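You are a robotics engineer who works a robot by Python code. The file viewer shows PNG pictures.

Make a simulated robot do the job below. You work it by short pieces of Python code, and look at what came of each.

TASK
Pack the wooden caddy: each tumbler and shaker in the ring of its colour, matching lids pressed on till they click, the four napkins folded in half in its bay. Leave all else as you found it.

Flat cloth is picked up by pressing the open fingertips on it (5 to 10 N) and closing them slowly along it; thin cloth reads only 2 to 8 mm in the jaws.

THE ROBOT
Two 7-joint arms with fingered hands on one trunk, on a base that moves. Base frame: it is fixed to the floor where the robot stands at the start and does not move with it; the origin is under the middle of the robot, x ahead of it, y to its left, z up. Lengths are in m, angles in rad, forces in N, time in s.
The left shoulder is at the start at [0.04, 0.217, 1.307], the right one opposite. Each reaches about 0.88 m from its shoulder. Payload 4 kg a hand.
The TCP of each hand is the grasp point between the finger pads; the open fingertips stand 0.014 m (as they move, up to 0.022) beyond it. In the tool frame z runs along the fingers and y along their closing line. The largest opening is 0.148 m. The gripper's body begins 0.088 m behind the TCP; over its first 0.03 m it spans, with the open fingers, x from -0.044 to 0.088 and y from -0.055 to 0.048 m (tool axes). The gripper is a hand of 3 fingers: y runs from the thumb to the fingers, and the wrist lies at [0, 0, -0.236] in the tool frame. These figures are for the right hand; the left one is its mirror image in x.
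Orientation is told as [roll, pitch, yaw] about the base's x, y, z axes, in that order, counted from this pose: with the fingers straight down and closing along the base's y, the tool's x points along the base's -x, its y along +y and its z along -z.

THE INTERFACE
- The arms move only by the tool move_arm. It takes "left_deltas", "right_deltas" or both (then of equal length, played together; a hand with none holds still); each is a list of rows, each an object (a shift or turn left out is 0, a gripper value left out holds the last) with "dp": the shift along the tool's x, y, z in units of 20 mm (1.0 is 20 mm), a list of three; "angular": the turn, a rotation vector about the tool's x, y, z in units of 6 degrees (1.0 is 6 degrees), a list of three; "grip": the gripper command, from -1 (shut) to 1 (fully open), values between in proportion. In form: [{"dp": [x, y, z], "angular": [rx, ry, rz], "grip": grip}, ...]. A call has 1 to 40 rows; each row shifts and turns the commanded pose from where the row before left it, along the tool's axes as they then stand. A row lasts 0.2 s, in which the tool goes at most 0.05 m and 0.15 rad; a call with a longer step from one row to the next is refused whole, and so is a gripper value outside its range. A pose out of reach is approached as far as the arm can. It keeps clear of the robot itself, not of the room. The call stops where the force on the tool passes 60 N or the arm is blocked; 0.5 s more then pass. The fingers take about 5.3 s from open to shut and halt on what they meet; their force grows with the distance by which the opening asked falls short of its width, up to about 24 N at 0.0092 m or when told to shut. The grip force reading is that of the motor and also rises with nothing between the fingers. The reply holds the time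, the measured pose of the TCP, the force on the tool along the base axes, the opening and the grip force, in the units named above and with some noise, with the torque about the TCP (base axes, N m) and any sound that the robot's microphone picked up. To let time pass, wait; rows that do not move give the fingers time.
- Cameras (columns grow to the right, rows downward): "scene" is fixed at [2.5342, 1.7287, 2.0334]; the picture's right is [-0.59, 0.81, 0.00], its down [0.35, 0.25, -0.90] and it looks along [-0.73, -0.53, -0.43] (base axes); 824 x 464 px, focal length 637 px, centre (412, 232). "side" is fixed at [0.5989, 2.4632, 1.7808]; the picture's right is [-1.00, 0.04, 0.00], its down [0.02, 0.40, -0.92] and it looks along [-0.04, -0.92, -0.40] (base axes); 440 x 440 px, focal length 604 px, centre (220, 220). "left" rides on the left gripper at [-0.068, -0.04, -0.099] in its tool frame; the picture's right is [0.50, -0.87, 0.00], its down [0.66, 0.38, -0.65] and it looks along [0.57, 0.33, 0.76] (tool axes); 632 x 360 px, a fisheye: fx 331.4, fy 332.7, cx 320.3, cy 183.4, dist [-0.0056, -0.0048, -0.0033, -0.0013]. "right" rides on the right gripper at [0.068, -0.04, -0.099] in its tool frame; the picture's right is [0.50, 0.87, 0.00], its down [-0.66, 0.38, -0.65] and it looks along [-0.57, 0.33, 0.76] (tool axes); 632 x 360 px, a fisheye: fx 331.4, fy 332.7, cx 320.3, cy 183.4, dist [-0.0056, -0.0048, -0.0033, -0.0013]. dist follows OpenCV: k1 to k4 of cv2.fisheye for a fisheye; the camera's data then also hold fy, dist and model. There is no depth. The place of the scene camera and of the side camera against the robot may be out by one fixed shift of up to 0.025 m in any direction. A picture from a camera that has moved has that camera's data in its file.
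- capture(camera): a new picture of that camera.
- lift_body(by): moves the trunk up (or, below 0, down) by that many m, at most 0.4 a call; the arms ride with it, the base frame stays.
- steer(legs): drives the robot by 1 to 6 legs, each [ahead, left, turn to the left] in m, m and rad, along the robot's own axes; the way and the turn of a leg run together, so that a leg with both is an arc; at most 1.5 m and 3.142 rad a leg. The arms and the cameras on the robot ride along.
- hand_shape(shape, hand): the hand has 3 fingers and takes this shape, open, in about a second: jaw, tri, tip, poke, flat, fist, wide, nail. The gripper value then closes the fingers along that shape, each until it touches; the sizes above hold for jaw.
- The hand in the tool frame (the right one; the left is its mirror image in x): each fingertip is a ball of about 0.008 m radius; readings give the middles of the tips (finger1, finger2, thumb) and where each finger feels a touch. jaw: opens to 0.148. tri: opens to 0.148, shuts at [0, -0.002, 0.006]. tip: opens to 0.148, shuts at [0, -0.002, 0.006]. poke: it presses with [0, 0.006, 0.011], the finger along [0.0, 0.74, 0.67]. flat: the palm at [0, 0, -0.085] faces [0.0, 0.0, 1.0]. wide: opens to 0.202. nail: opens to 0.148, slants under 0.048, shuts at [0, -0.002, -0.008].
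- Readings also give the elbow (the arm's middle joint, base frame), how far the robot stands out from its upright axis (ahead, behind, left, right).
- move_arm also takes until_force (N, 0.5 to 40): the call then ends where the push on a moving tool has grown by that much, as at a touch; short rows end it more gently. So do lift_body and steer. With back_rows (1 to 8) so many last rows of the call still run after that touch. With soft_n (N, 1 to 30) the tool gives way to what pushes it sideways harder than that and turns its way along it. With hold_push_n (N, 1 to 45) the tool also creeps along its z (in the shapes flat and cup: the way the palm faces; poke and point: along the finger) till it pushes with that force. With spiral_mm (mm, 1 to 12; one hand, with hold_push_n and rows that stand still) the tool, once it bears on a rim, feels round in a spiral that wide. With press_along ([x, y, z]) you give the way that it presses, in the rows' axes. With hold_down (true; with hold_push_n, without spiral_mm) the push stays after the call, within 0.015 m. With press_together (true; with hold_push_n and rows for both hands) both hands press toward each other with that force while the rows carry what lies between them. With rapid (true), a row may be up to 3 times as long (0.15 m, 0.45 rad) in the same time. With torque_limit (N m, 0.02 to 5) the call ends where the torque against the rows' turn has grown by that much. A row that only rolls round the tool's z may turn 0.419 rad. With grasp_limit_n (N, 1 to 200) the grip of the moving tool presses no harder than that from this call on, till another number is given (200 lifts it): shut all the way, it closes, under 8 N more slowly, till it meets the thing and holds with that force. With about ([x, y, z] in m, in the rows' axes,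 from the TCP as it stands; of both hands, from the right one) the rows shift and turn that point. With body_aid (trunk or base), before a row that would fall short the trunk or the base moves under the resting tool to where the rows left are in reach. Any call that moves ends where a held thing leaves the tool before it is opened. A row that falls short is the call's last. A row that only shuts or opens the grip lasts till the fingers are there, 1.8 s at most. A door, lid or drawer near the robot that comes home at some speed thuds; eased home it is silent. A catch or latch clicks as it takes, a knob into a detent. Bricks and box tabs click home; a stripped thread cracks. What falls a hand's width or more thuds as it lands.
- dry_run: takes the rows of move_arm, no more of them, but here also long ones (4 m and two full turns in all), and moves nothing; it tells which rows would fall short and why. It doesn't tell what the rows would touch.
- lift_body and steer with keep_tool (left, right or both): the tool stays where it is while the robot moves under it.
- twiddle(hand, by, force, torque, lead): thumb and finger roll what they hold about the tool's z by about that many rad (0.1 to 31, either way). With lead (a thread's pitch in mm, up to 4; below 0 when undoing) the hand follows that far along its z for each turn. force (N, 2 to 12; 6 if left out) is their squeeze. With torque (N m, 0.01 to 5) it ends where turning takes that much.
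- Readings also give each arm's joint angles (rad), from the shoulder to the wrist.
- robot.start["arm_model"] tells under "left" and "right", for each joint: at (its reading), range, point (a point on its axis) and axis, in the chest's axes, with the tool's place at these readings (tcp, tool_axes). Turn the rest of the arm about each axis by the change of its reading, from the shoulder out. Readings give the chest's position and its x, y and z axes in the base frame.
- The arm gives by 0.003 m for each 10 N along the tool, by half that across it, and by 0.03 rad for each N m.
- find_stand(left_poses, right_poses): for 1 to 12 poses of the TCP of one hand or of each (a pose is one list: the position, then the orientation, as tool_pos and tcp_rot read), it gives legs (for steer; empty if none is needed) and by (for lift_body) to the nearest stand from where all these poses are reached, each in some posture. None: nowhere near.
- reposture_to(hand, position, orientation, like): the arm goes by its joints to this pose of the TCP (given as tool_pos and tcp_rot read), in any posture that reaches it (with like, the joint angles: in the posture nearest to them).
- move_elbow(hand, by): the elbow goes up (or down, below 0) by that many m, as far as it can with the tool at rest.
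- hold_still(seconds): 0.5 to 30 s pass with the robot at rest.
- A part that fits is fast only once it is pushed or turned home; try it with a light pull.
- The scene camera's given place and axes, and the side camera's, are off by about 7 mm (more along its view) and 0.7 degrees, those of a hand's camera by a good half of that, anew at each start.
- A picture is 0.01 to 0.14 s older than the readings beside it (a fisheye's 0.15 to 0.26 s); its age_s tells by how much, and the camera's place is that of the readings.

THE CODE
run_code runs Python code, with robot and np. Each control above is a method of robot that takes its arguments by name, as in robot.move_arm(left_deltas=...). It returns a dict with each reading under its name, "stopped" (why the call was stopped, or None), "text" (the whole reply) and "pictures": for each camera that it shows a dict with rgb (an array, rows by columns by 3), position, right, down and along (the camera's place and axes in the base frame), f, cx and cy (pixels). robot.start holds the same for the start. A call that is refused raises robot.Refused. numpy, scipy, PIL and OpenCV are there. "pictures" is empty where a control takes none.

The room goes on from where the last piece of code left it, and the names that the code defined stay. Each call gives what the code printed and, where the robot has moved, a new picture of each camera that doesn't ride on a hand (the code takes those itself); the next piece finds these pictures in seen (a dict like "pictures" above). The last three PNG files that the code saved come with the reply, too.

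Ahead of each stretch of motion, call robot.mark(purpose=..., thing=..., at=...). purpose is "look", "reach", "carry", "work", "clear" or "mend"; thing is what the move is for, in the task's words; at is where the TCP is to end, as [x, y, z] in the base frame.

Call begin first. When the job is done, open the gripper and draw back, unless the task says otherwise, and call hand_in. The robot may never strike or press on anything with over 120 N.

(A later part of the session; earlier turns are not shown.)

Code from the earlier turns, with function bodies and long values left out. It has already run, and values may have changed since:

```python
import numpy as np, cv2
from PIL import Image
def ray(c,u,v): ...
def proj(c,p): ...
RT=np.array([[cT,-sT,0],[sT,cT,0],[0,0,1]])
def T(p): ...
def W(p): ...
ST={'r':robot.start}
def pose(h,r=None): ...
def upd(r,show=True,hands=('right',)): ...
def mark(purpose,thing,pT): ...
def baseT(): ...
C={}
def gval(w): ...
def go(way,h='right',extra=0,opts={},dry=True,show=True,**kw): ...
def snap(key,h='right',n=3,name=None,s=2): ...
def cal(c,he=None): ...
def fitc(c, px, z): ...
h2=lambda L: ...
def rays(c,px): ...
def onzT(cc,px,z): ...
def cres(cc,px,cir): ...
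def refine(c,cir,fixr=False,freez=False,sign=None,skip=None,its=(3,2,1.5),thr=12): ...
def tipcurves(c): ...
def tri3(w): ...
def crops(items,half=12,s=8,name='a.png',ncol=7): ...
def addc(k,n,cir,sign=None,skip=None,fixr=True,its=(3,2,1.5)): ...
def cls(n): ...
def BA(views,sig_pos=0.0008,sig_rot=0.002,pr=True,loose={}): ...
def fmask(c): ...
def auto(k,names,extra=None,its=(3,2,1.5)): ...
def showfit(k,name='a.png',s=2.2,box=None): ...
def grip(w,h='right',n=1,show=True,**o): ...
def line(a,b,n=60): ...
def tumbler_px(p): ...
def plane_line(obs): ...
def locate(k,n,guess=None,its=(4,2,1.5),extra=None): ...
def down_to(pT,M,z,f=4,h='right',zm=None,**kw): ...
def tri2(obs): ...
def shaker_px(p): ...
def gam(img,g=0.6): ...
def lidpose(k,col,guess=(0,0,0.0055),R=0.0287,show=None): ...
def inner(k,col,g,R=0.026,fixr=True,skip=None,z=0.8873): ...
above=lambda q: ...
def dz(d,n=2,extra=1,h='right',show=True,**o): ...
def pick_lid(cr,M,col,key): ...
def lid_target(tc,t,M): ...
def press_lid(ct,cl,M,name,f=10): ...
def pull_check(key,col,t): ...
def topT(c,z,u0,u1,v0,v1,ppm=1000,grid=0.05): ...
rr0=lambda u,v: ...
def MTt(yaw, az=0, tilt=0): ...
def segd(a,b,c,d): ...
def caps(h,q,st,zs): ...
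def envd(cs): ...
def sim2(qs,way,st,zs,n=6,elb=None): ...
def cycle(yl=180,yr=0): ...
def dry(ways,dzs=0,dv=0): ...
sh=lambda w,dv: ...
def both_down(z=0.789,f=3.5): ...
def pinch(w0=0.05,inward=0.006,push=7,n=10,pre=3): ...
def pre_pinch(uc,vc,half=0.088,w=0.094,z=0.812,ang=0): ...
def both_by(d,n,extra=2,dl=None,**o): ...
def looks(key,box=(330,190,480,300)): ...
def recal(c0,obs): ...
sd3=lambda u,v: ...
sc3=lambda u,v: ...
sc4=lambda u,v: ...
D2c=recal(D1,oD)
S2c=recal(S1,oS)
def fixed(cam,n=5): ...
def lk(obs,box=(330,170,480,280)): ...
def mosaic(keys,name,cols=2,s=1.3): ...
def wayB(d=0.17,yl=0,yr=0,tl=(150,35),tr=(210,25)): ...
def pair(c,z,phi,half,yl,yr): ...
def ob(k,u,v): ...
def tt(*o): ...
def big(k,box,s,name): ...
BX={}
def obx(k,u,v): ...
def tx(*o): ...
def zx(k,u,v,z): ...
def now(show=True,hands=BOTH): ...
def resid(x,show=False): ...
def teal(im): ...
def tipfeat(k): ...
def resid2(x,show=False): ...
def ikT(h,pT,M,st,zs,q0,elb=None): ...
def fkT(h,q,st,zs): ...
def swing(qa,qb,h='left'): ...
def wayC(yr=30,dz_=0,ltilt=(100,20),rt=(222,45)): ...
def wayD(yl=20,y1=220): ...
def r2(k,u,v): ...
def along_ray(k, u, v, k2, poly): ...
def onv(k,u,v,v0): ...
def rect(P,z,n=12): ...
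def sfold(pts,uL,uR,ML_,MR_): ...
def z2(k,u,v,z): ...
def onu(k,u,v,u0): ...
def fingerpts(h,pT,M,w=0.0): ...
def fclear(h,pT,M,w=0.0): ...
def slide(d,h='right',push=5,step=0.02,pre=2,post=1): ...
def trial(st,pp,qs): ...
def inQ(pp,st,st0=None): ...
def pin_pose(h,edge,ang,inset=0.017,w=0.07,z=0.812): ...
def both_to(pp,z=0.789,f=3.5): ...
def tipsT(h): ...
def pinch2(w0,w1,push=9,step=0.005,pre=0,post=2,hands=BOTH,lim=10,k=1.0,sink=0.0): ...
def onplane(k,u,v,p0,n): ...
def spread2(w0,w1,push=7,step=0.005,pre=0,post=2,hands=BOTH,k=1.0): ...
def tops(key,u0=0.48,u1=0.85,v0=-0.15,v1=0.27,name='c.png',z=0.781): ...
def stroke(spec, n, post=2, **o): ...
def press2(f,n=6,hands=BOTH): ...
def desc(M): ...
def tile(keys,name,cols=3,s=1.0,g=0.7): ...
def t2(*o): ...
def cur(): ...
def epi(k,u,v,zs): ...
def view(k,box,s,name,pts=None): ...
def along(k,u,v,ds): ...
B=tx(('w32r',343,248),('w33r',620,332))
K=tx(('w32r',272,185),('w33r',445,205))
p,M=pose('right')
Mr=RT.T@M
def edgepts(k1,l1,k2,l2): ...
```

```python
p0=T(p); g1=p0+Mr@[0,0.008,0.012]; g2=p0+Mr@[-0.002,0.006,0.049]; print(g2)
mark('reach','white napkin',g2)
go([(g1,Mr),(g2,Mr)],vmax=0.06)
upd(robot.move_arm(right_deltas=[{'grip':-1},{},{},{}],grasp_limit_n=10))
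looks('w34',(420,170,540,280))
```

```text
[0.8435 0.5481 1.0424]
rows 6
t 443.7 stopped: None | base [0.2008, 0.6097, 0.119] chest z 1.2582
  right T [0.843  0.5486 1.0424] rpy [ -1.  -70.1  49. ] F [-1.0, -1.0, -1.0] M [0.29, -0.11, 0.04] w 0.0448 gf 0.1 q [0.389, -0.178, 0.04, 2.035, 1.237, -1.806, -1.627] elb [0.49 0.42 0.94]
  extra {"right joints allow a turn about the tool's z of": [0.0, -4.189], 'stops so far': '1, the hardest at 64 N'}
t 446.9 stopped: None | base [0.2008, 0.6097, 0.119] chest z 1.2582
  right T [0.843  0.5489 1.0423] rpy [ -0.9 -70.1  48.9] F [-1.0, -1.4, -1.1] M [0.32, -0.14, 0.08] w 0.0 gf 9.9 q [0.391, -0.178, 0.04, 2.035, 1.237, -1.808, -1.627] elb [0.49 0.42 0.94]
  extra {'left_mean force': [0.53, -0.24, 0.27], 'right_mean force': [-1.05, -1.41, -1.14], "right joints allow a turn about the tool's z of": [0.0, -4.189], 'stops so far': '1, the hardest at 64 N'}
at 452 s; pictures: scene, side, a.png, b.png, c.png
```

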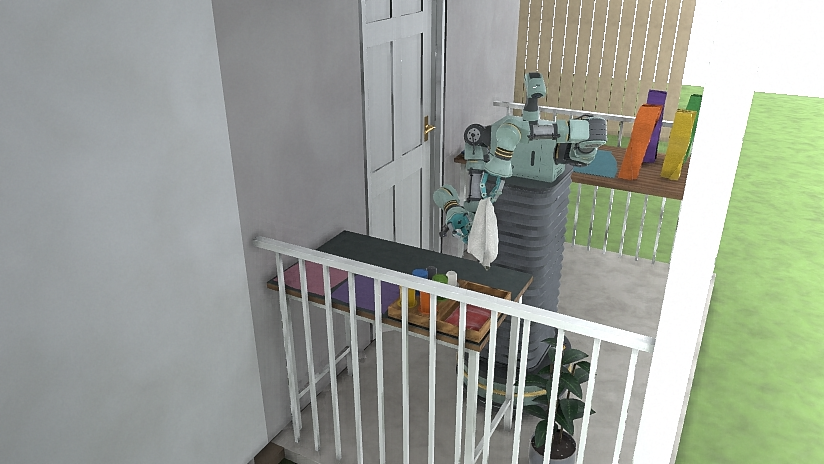

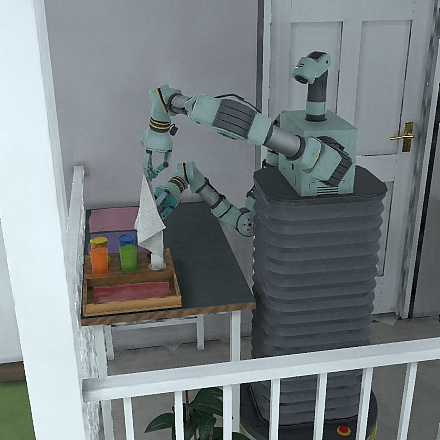

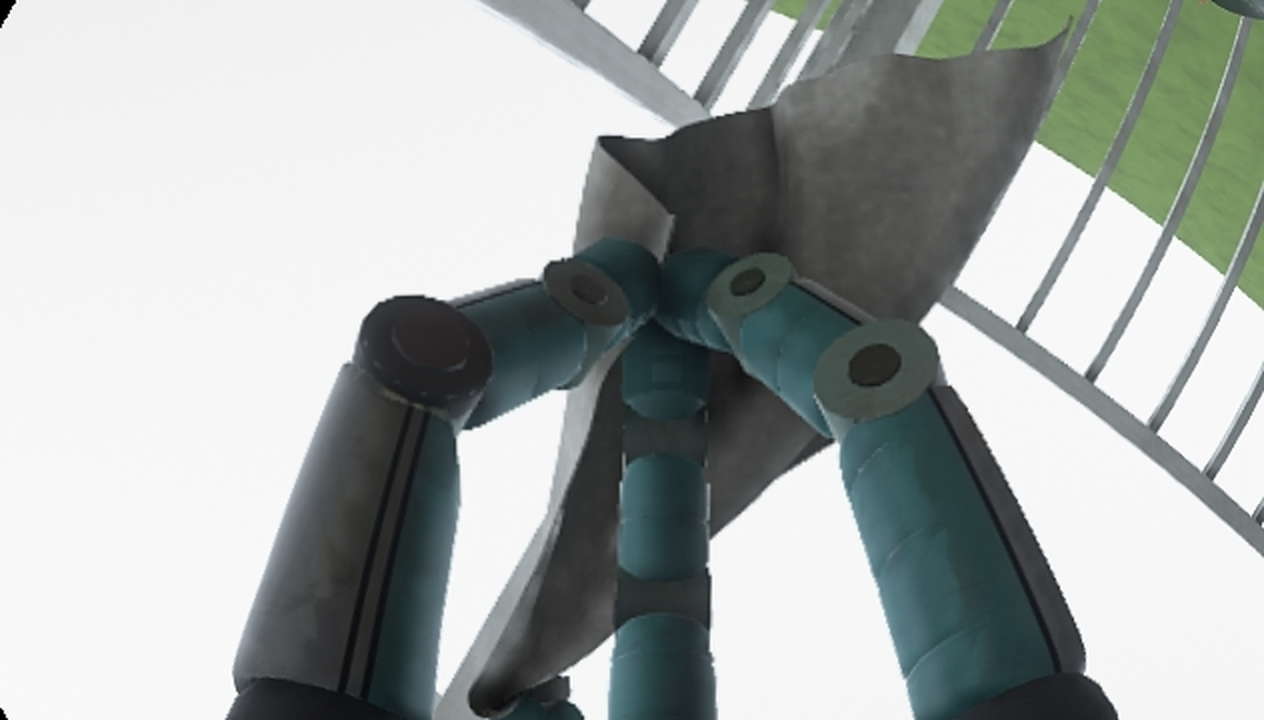

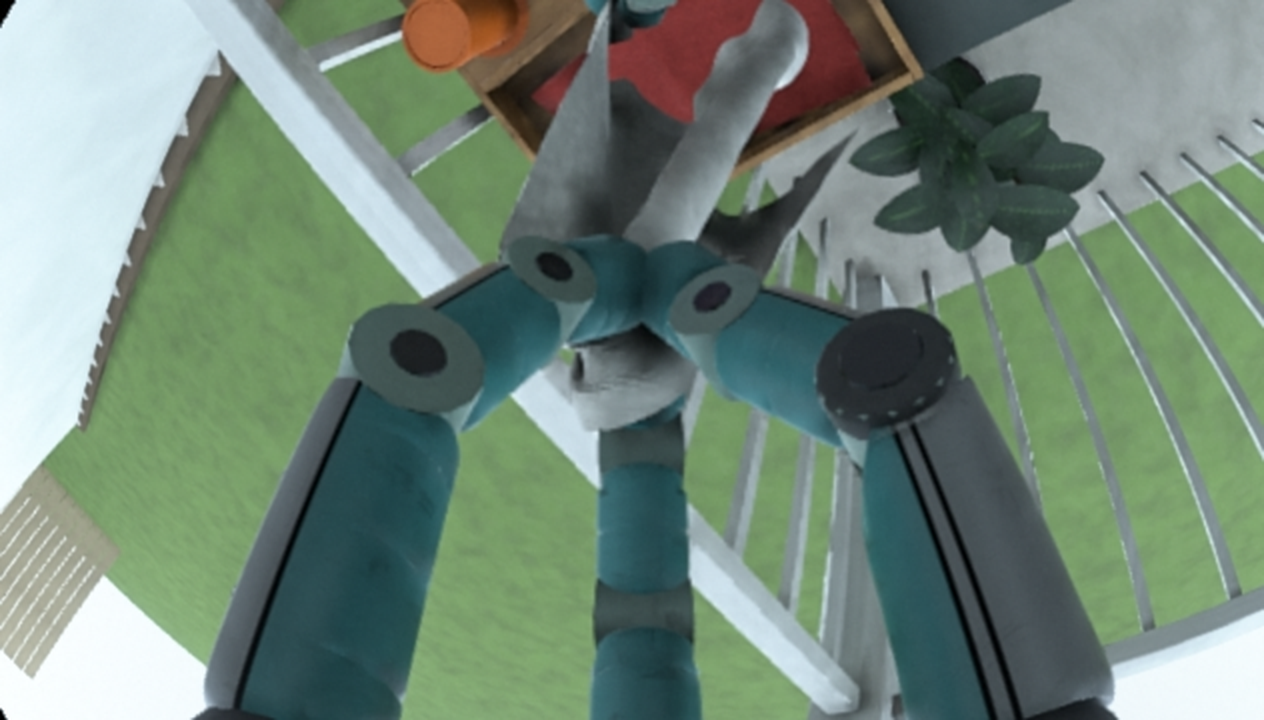

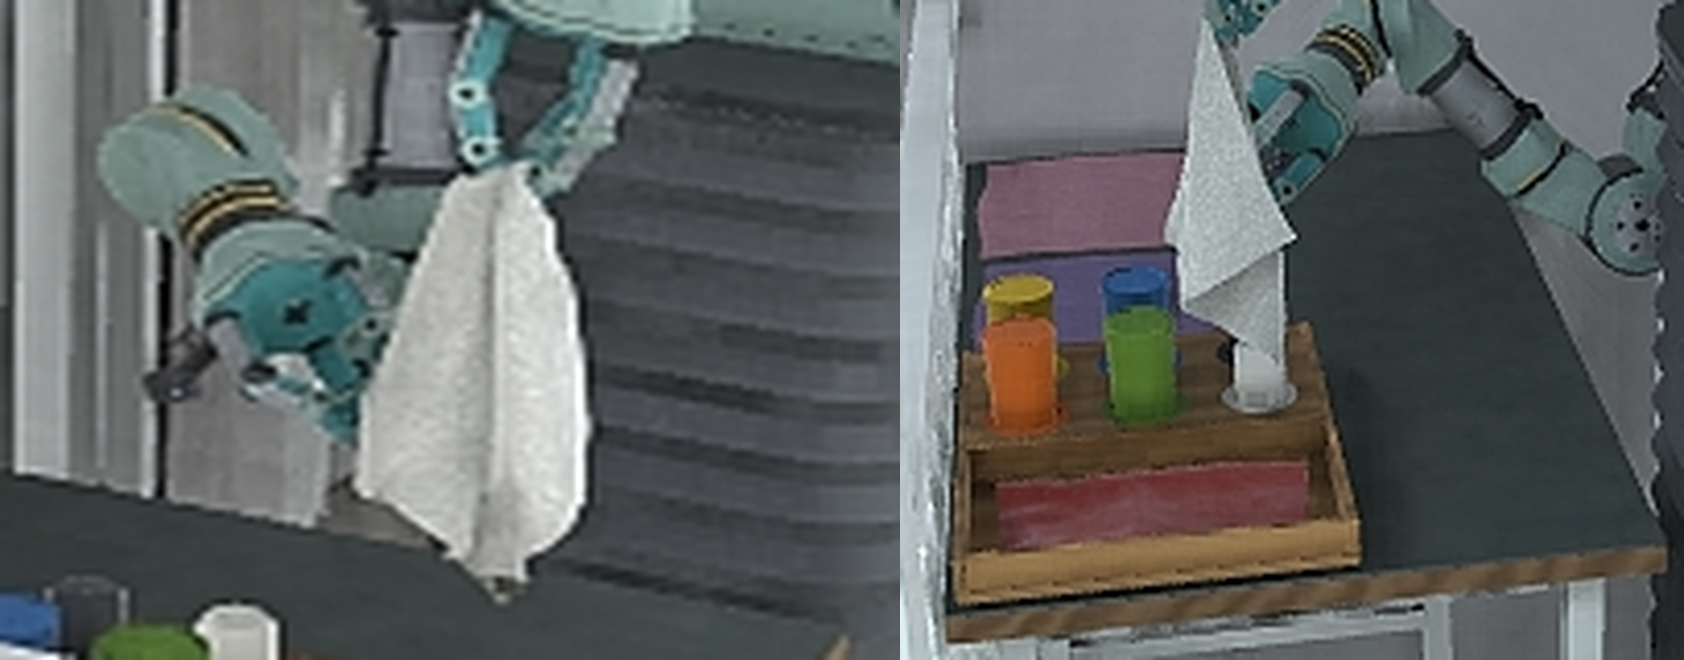

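```python
p,M=pose('right'); Mr=RT.T@M
view('w34r',(250,50,420,220),7,'a.png',[B[0],K[0],T(p)+Mr@[0,-0.002,0.006]])
view('w34l',(240,0,400,130),7,'b.png',[T(p)+Mr@[0,-0.002,0.006]])
a=view('w34s',(440,205,500,275),12,None,[B[0],T(p)]); Image.fromarray(a).save('c.png')
print(ST['r'].keys()); print({k:v for k,v in ST['r'].items() if 'touch' in k or 'tip' in k})
```

```text
dict_keys(['stopped', 'text', 'time', 'left_tool_pos', 'left_tcp_rot', 'left_ft_force', 'left_moment', 'left_width', 'left_finger_force', 'left_shape', 'left_fingertips', 'left_joint angles', 'left_elbow', 'right_tool_pos', 'right_tcp_rot', 'right_ft_force', 'right_moment', 'right_width', 'right_finger_force', 'right_shape', 'right_fingertips', 'right_joint angles', 'right_elbow', 'trunk travel left (down, up)', 'robot x, y, heading', 'stands out', 'chest position', 'chest axes', 'pictures', 'arm_model', "right joints allow a turn about the tool's z of", 'left_mean force', 'right_mean force', 'stops so far', "left joints allow a turn about the tool's z of", 'taken', 'stopped in row 8 (right hand)', 'right_touch', 'stopped in row 5 (left hand)', 'left_touch', 'stopped in row 4 (right hand)', 'stopped in row 6 (left hand)', 'stopped in row 4 (left hand)', 'stopped in row 6 (right hand)'])
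{'left_fingertips': [[-0.0058, 0.0031, 0.0075], [0.0079, 0.0075, 0.0086], [0.0002, -0.0057, 0.008]], 'right_fingertips': [[0.0041, 0.0043, 0.008], [-0.0056, 0.0052, 0.0081], [0.0001, -0.0094, 0.0081]], 'right_touch': [None, [-0.0191, 0.0174, 0.0147], None], 'left_touch': [[-0.0289, 0.0221, 0.015], None, None]}
at 452 s; pictures: a.png, b.png, c.png
```

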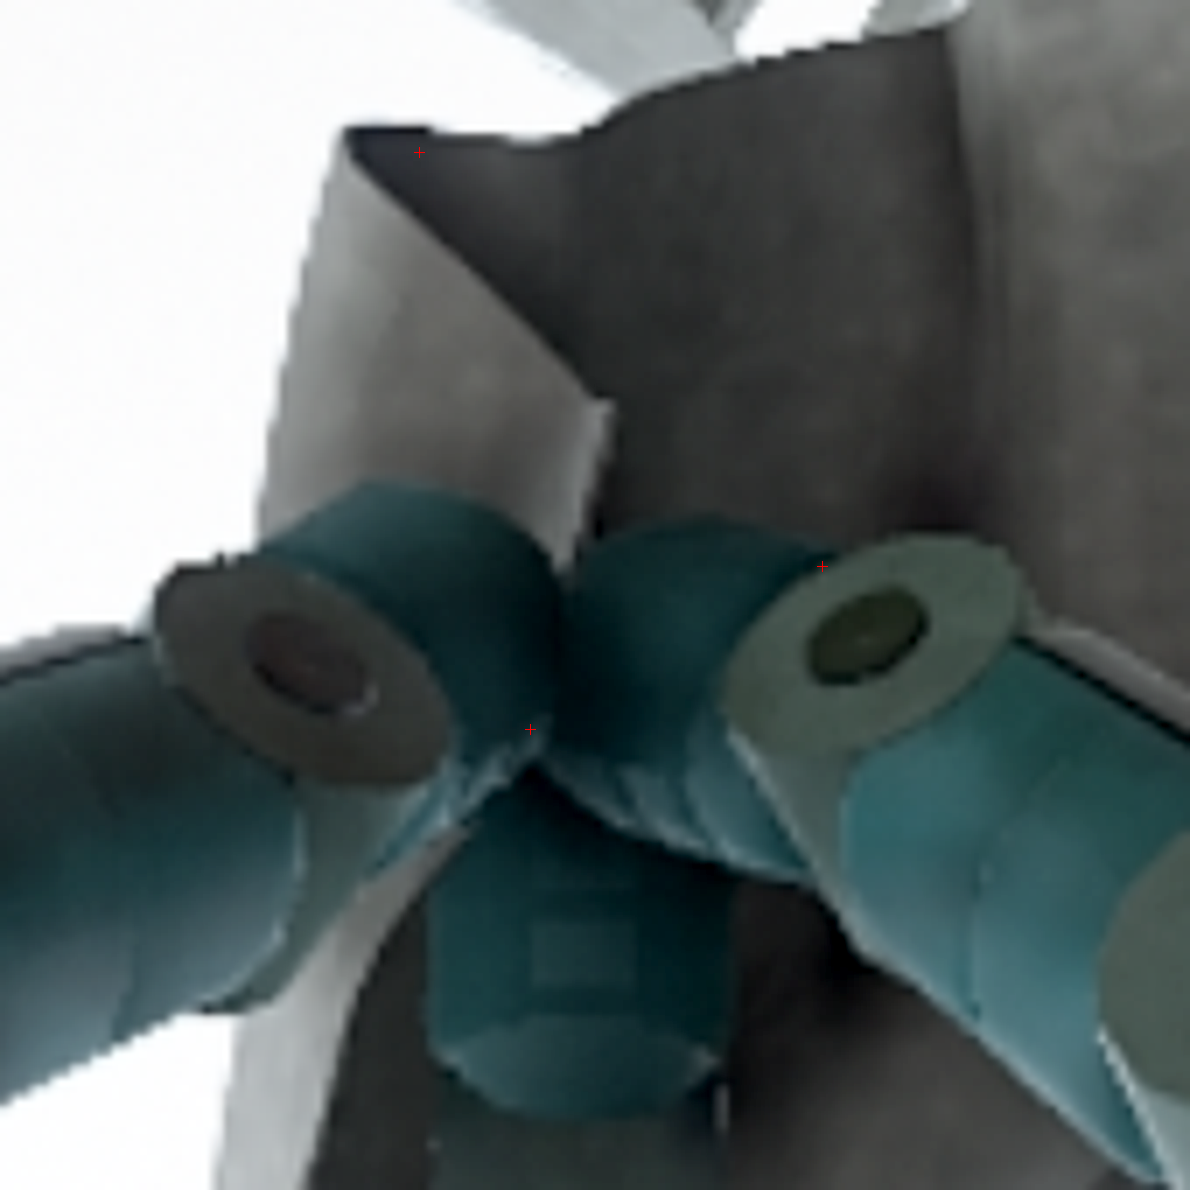

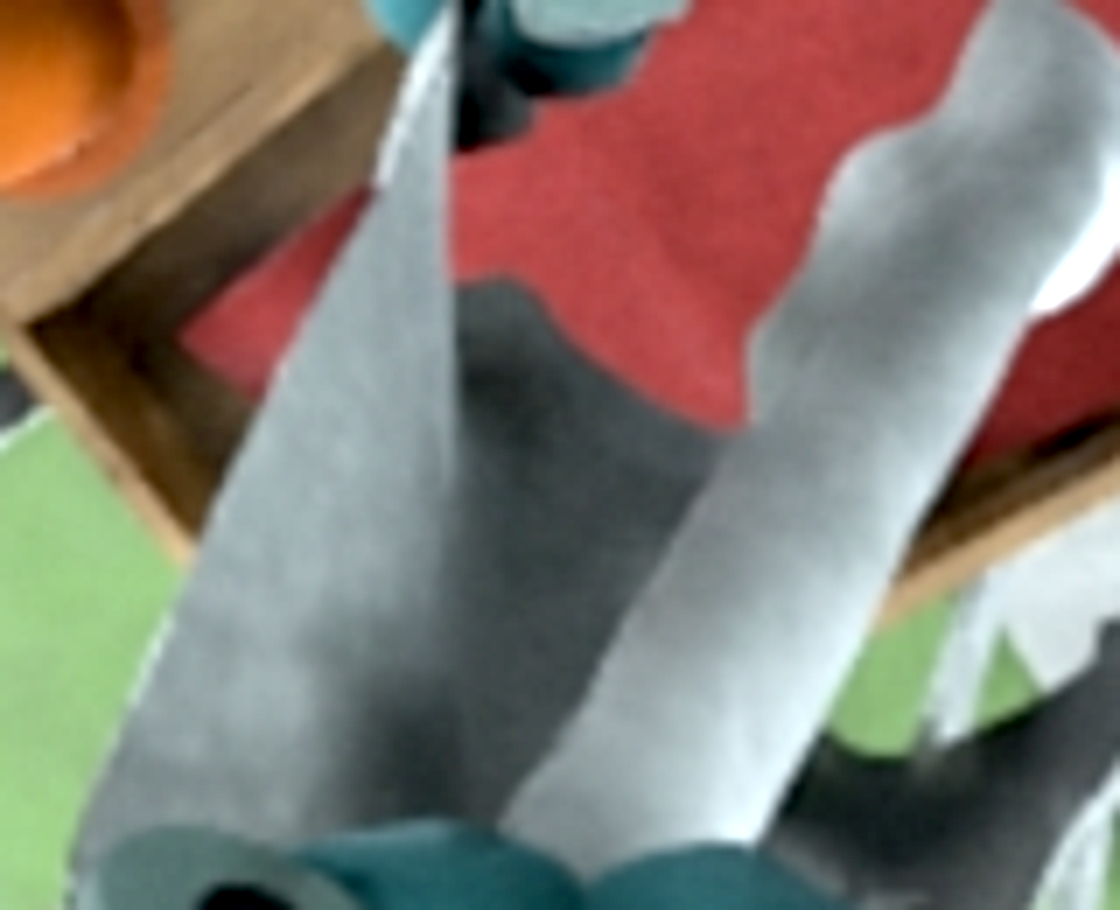

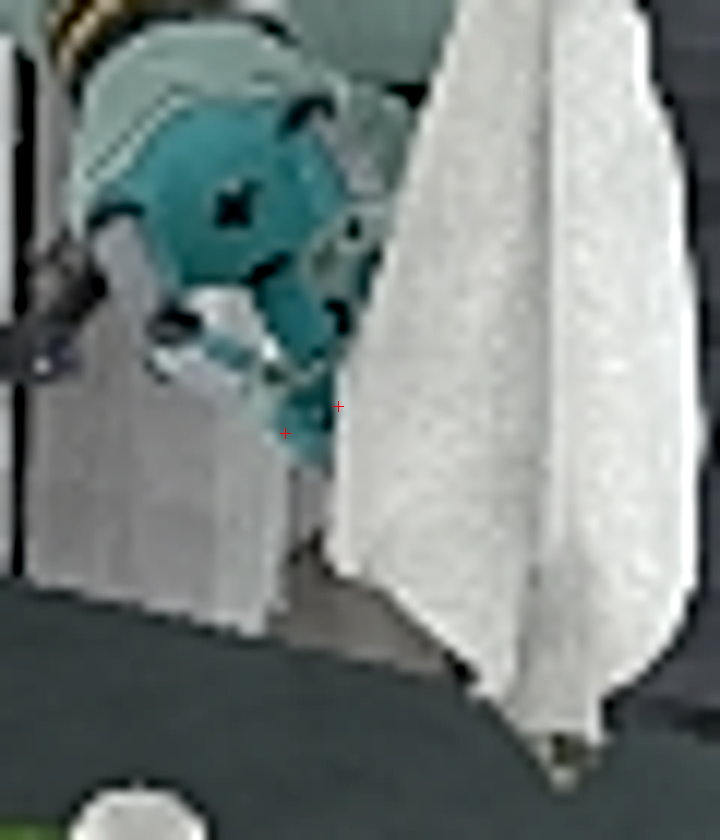

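```python
for e in edgepts('w34r',[(610,400),(570,570),(470,820),(400,910),(350,1000),(320,1130)],'w34l',[(470,-40),(445,10),(405,70),(380,180),(270,390),(190,570),(80,840)]): print(e,np.round(Mr.T@(np.array(e[0])-T(p)),3))
E=along('w34r',610,400,np.arange(0.09,0.16,0.01)); 
for e in E: print(np.round(Mr.T@(e-T(p)),3), np.round(np.linalg.norm(e-np.array(K[0])),3))
print(np.linalg.norm(np.array(B[0])-K[0]))
tp=tipsT('right'); print(tp)
view('w34l',(240,-40,400,90),7,'b.png',list(tp)+E);
view('w34r',(250,50,420,220),7,'a.png',list(tp));
```

```text
([0.851, 0.547, 1.022], 35.4) [ 0.018 -0.007  0.011]
([0.849, 0.548, 1.031], 33.6) [ 0.01  -0.005  0.007]
([0.847, 0.548, 1.046], 11.0) [-0.004 -0.004  0.001]
([0.849, 0.55, 1.053], 0.5) [-0.012 -0.004  0.001]
([0.85, 0.552, 1.06], 2.1) [-0.019 -0.003  0.001]
([0.848, 0.553, 1.068], 2.6) [-0.026 -0.001 -0.003]
[ 0.031 -0.017 -0.02 ] 0.081
[ 0.027 -0.014 -0.011] 0.071
[ 0.024 -0.012 -0.003] 0.062
[ 0.02  -0.009  0.006] 0.053
[ 0.016 -0.006  0.015] 0.044
[ 0.012 -0.004  0.024] 0.036
[ 0.008 -0.001  0.033] 0.029
[0.005 0.002 0.042] 0.024
0.07841555968046138
[[0.8439 0.5563 1.0357]
 [0.8455 0.5594 1.0448]
 [0.8551 0.5482 1.0395]]
at 452 s; pictures: b.png, a.png
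```

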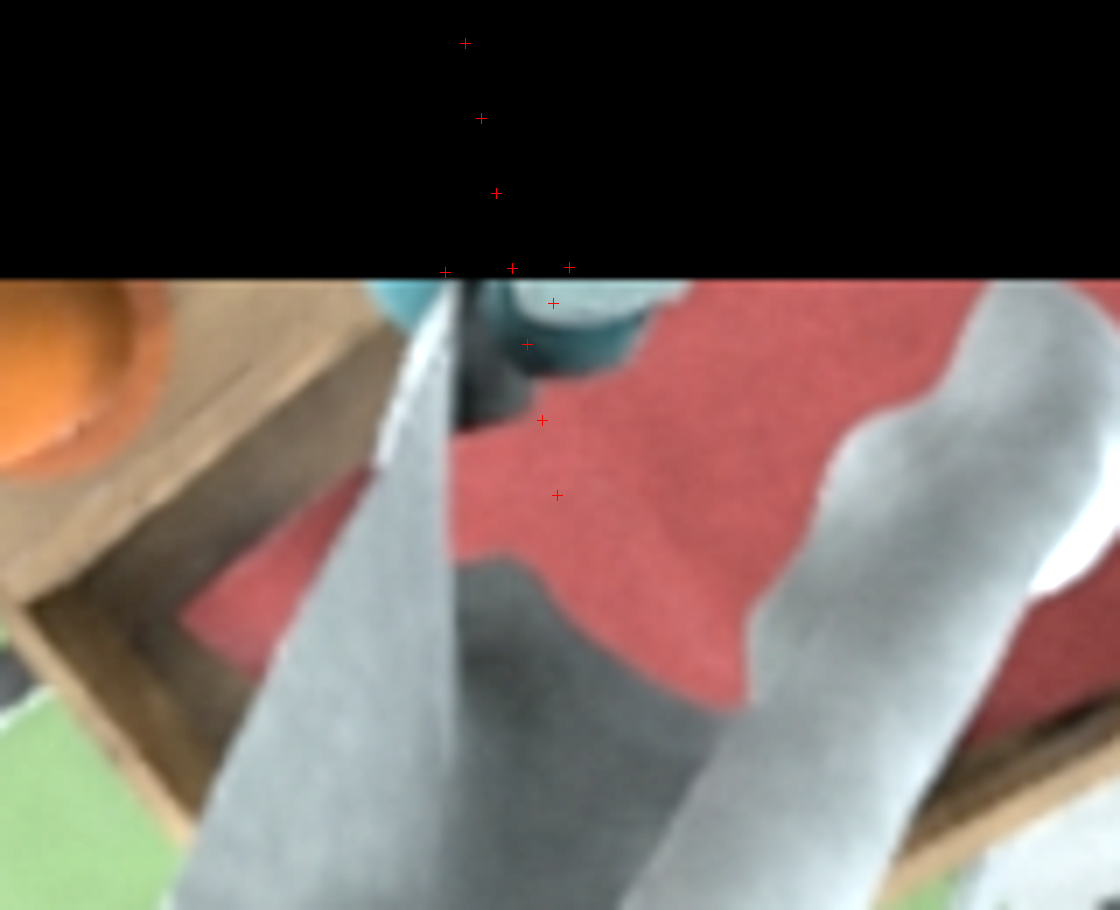

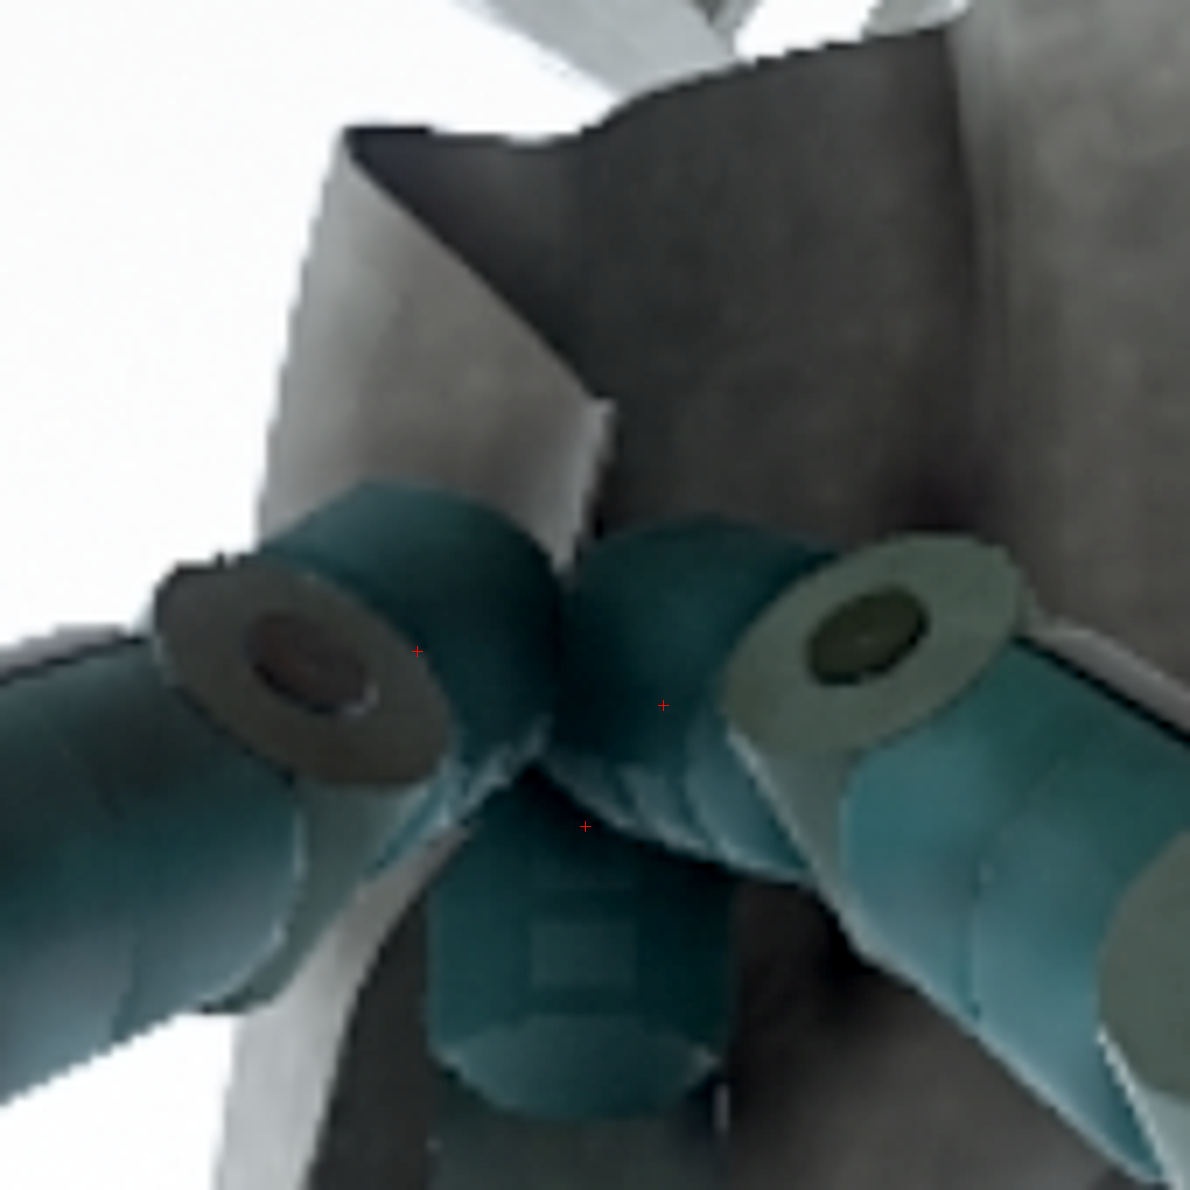

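```python
mark('mend','white napkin',T(p)+Mr@[0,0,0.02])
upd(robot.move_arm(right_deltas=[{'grip':gval(0.046)},{},{},{}]))
looks('w35',(420,170,540,280))
view('w35r',(210,0,430,280),4,'a.png',[B[0],T(p)+Mr@[0,-0.002,0.006]])
view('w35l',(240,0,400,130),7,'b.png',list(tipsT('right')));
```

```text
t 453.9 stopped: None | base [0.2008, 0.6097, 0.119] chest z 1.2582
  right T [0.843  0.5488 1.0423] rpy [ -0.9 -70.1  48.9] F [-1.2, -1.2, -1.2] M [0.31, -0.15, 0.03] w 0.046 gf 0.1 q [0.391, -0.176, 0.04, 2.035, 1.237, -1.808, -1.627] elb [0.49 0.42 0.94]
  extra {'left_mean force': [0.52, -0.23, 0.24], 'right_mean force': [-0.99, -1.38, -1.09], "right joints allow a turn about the tool's z of": [0.0, -4.189], 'stops so far': '1, the hardest at 64 N'}
at 454 s; pictures: scene, side, c.png, a.png, b.png
```

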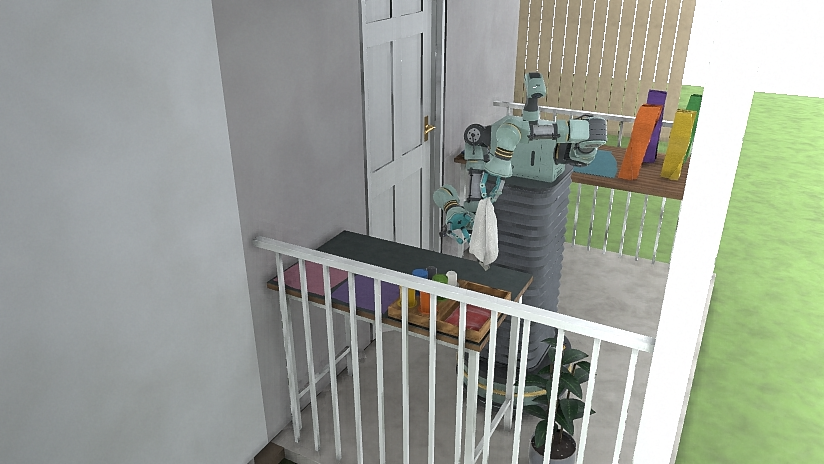

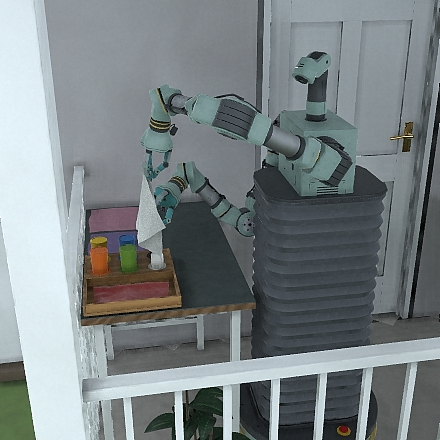

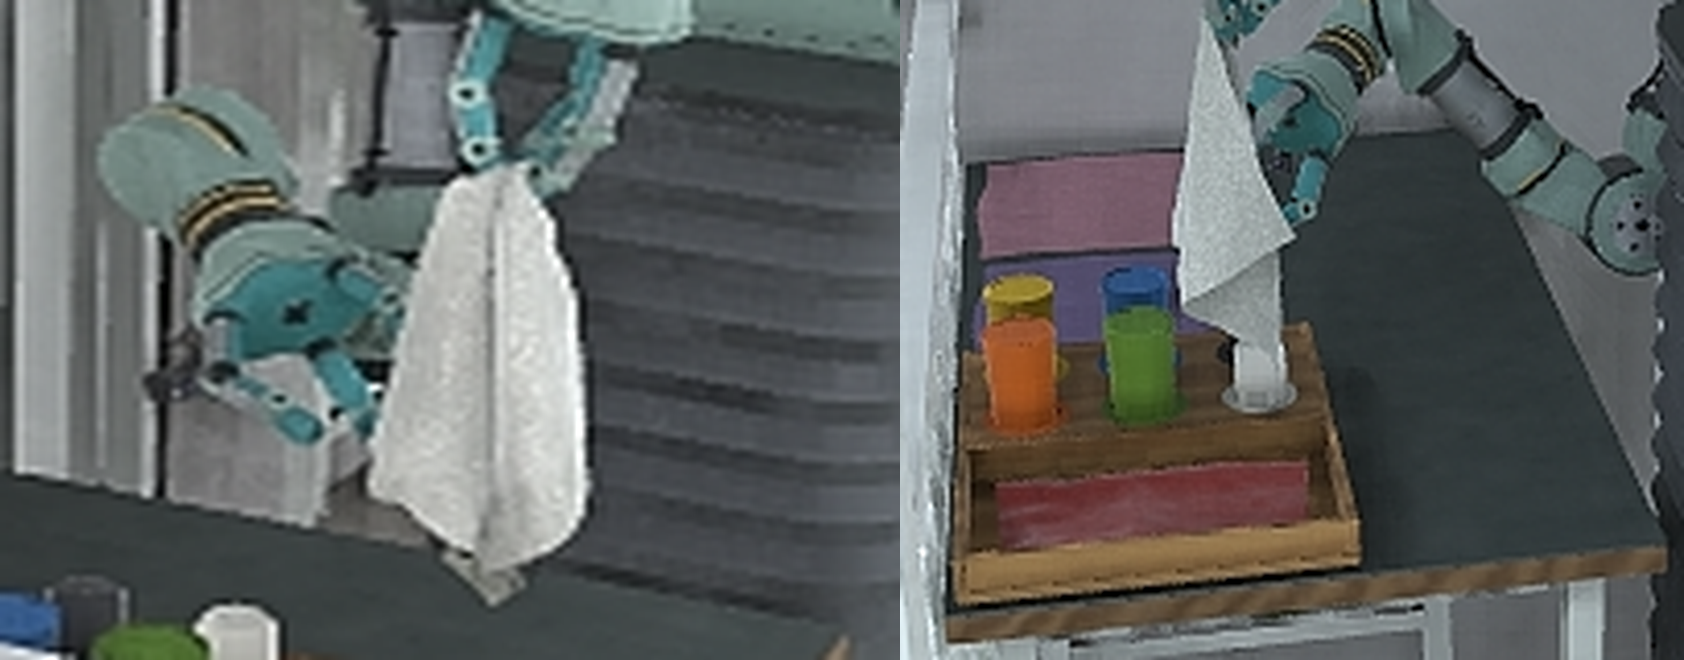

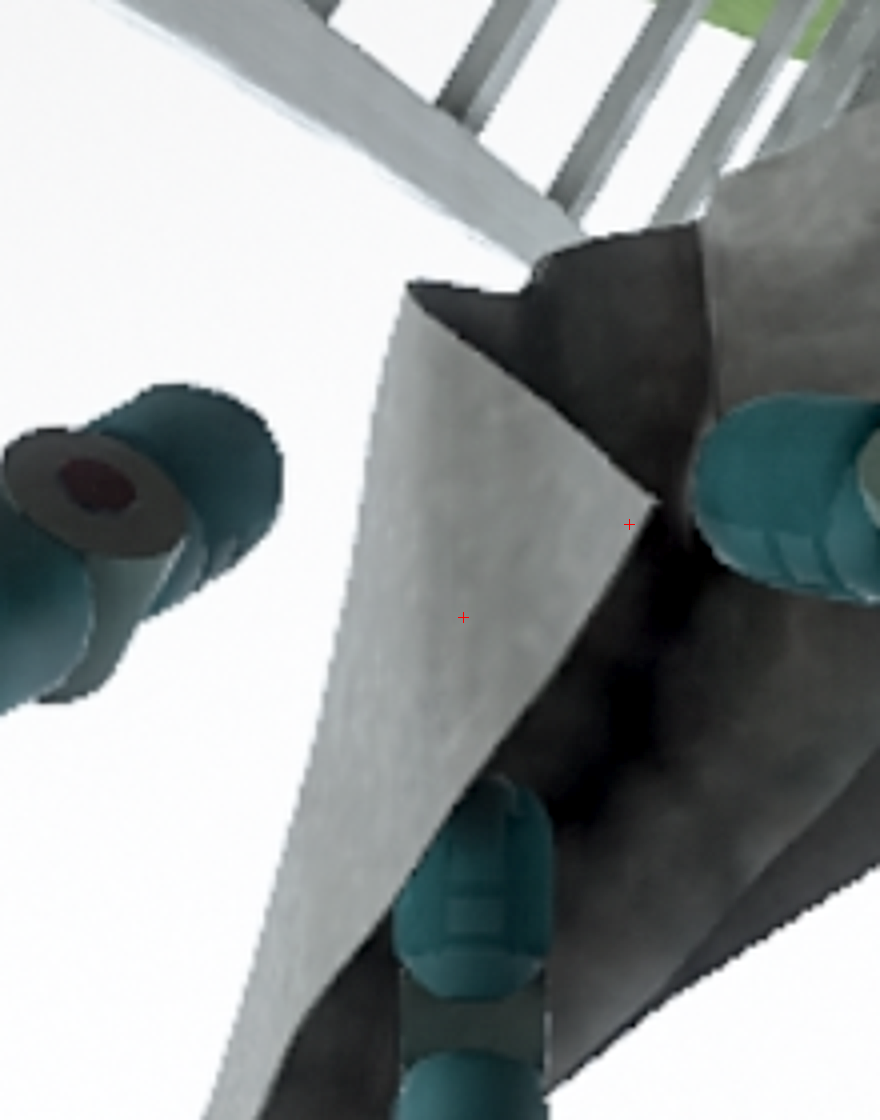

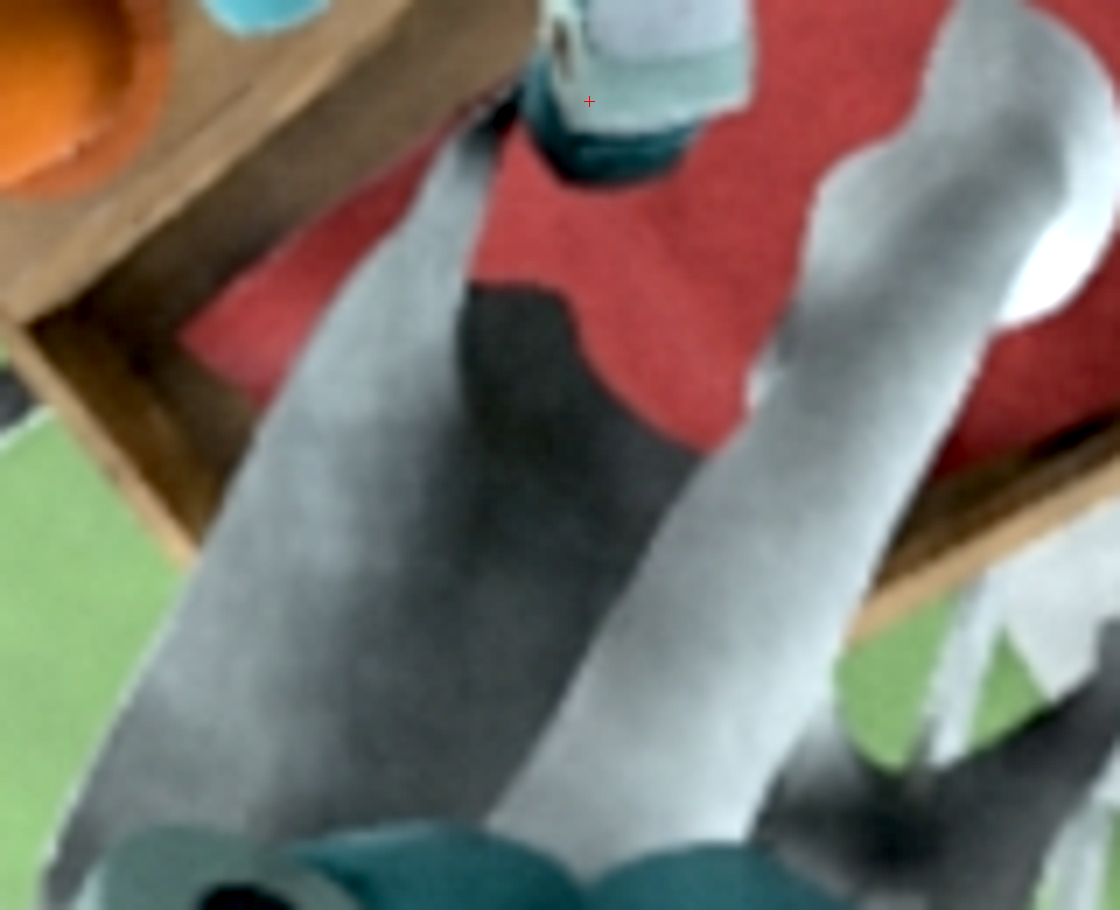

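```python
p,M=pose('right'); Mr=RT.T@M
for o in ([('w32r',343,248),('w35r',657,500)],[('w33r',620,332),('w35r',657,500)],[('w32r',272,185),('w35r',407,283)],[('w33r',445,205),('w35r',407,283)]):
    x=tx(*o); print(x,np.round(Mr.T@(np.array(x[0])-T(p)),3))
for e in edgepts('w35r',[(560,660),(470,790),(390,910),(300,1030)],'w35l',[(560,0),(530,80),(470,120),(440,155),(400,230),(330,315),(250,450),(130,700),(45,870)]): print(e,np.round(Mr.T@(np.array(e[0])-T(p)),3))
print(ST['r']['right_fingertips'])
```

```text
([0.828, 0.525, 1.02], 1.9) [ 0.03  -0.005 -0.018]
([0.834, 0.54, 1.021], 3.3) [ 0.024  0.001 -0.005]
([0.889, 0.577, 1.015], 0.9) [ 0.008 -0.015  0.058]
([0.891, 0.58, 1.014], 0.3) [ 0.008 -0.015  0.062]
([0.84, 0.559, 1.04], 42.3) [0.    0.009 0.006]
([0.841, 0.559, 1.057], 0.8) [-0.016  0.008  0.001]
([0.844, 0.565, 1.076], 1.1) [-0.036  0.01   0.   ]
([0.847, 0.566, 1.097], 0.4) [-0.057  0.008 -0.004]
[[0.0269, 0.0158, 0.0058], [-0.0267, 0.0151, 0.0059], [-0.0002, -0.0303, 0.0058]]
at 454 s; pictures: none, as the robot has not moved
```

```python
p0=T(p); Mg=MTt(38,-142,70); g1=p0+Mr@[0,0.006,0.004]; g2=p0+Mr@[0.0,0.004,0.019]; print(g2)
mark('mend','white napkin',g2)
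go([(g1,MTt(42,-138,70)),(g2,Mg)],vmax=0.04,extra=2)
snap('w36r_',name=None) if False else None
C['w36r']=robot.capture(camera='right')['pictures']['right'] if False else None
looks('w36',(420,170,540,280))
p,M=pose('right'); Mr=RT.T@M
view('w36r',(210,0,430,280),4,'a.png',[T(p)+Mr@[0,-0.002,0.006]])
view('w36l',(240,0,400,130),7,'b.png',list(tipsT('right')));
```

```text
[0.852  0.5647 1.0358]
rows 6
t 456.0 stopped: None | base [0.2008, 0.6097, 0.119] chest z 1.2585
  right T [0.8519 0.5649 1.0358] rpy [  0.8 -69.9  37.4] F [-1.6, -0.6, -0.6] M [0.21, -0.13, -0.02] w 0.046 gf 0.1 q [0.351, -0.091, -0.194, 2.065, 0.904, -1.525, -1.452] elb [0.47 0.39 0.93]
  extra {'left_mean force': [0.68, -0.41, 0.2], 'right_mean force': [-1.34, -0.55, -0.79], "right joints allow a turn about the tool's z of": [0.0, -4.189], 'stops so far': '1, the hardest at 64 N'}
at 456 s; pictures: scene, side, c.png, a.png, b.png
```

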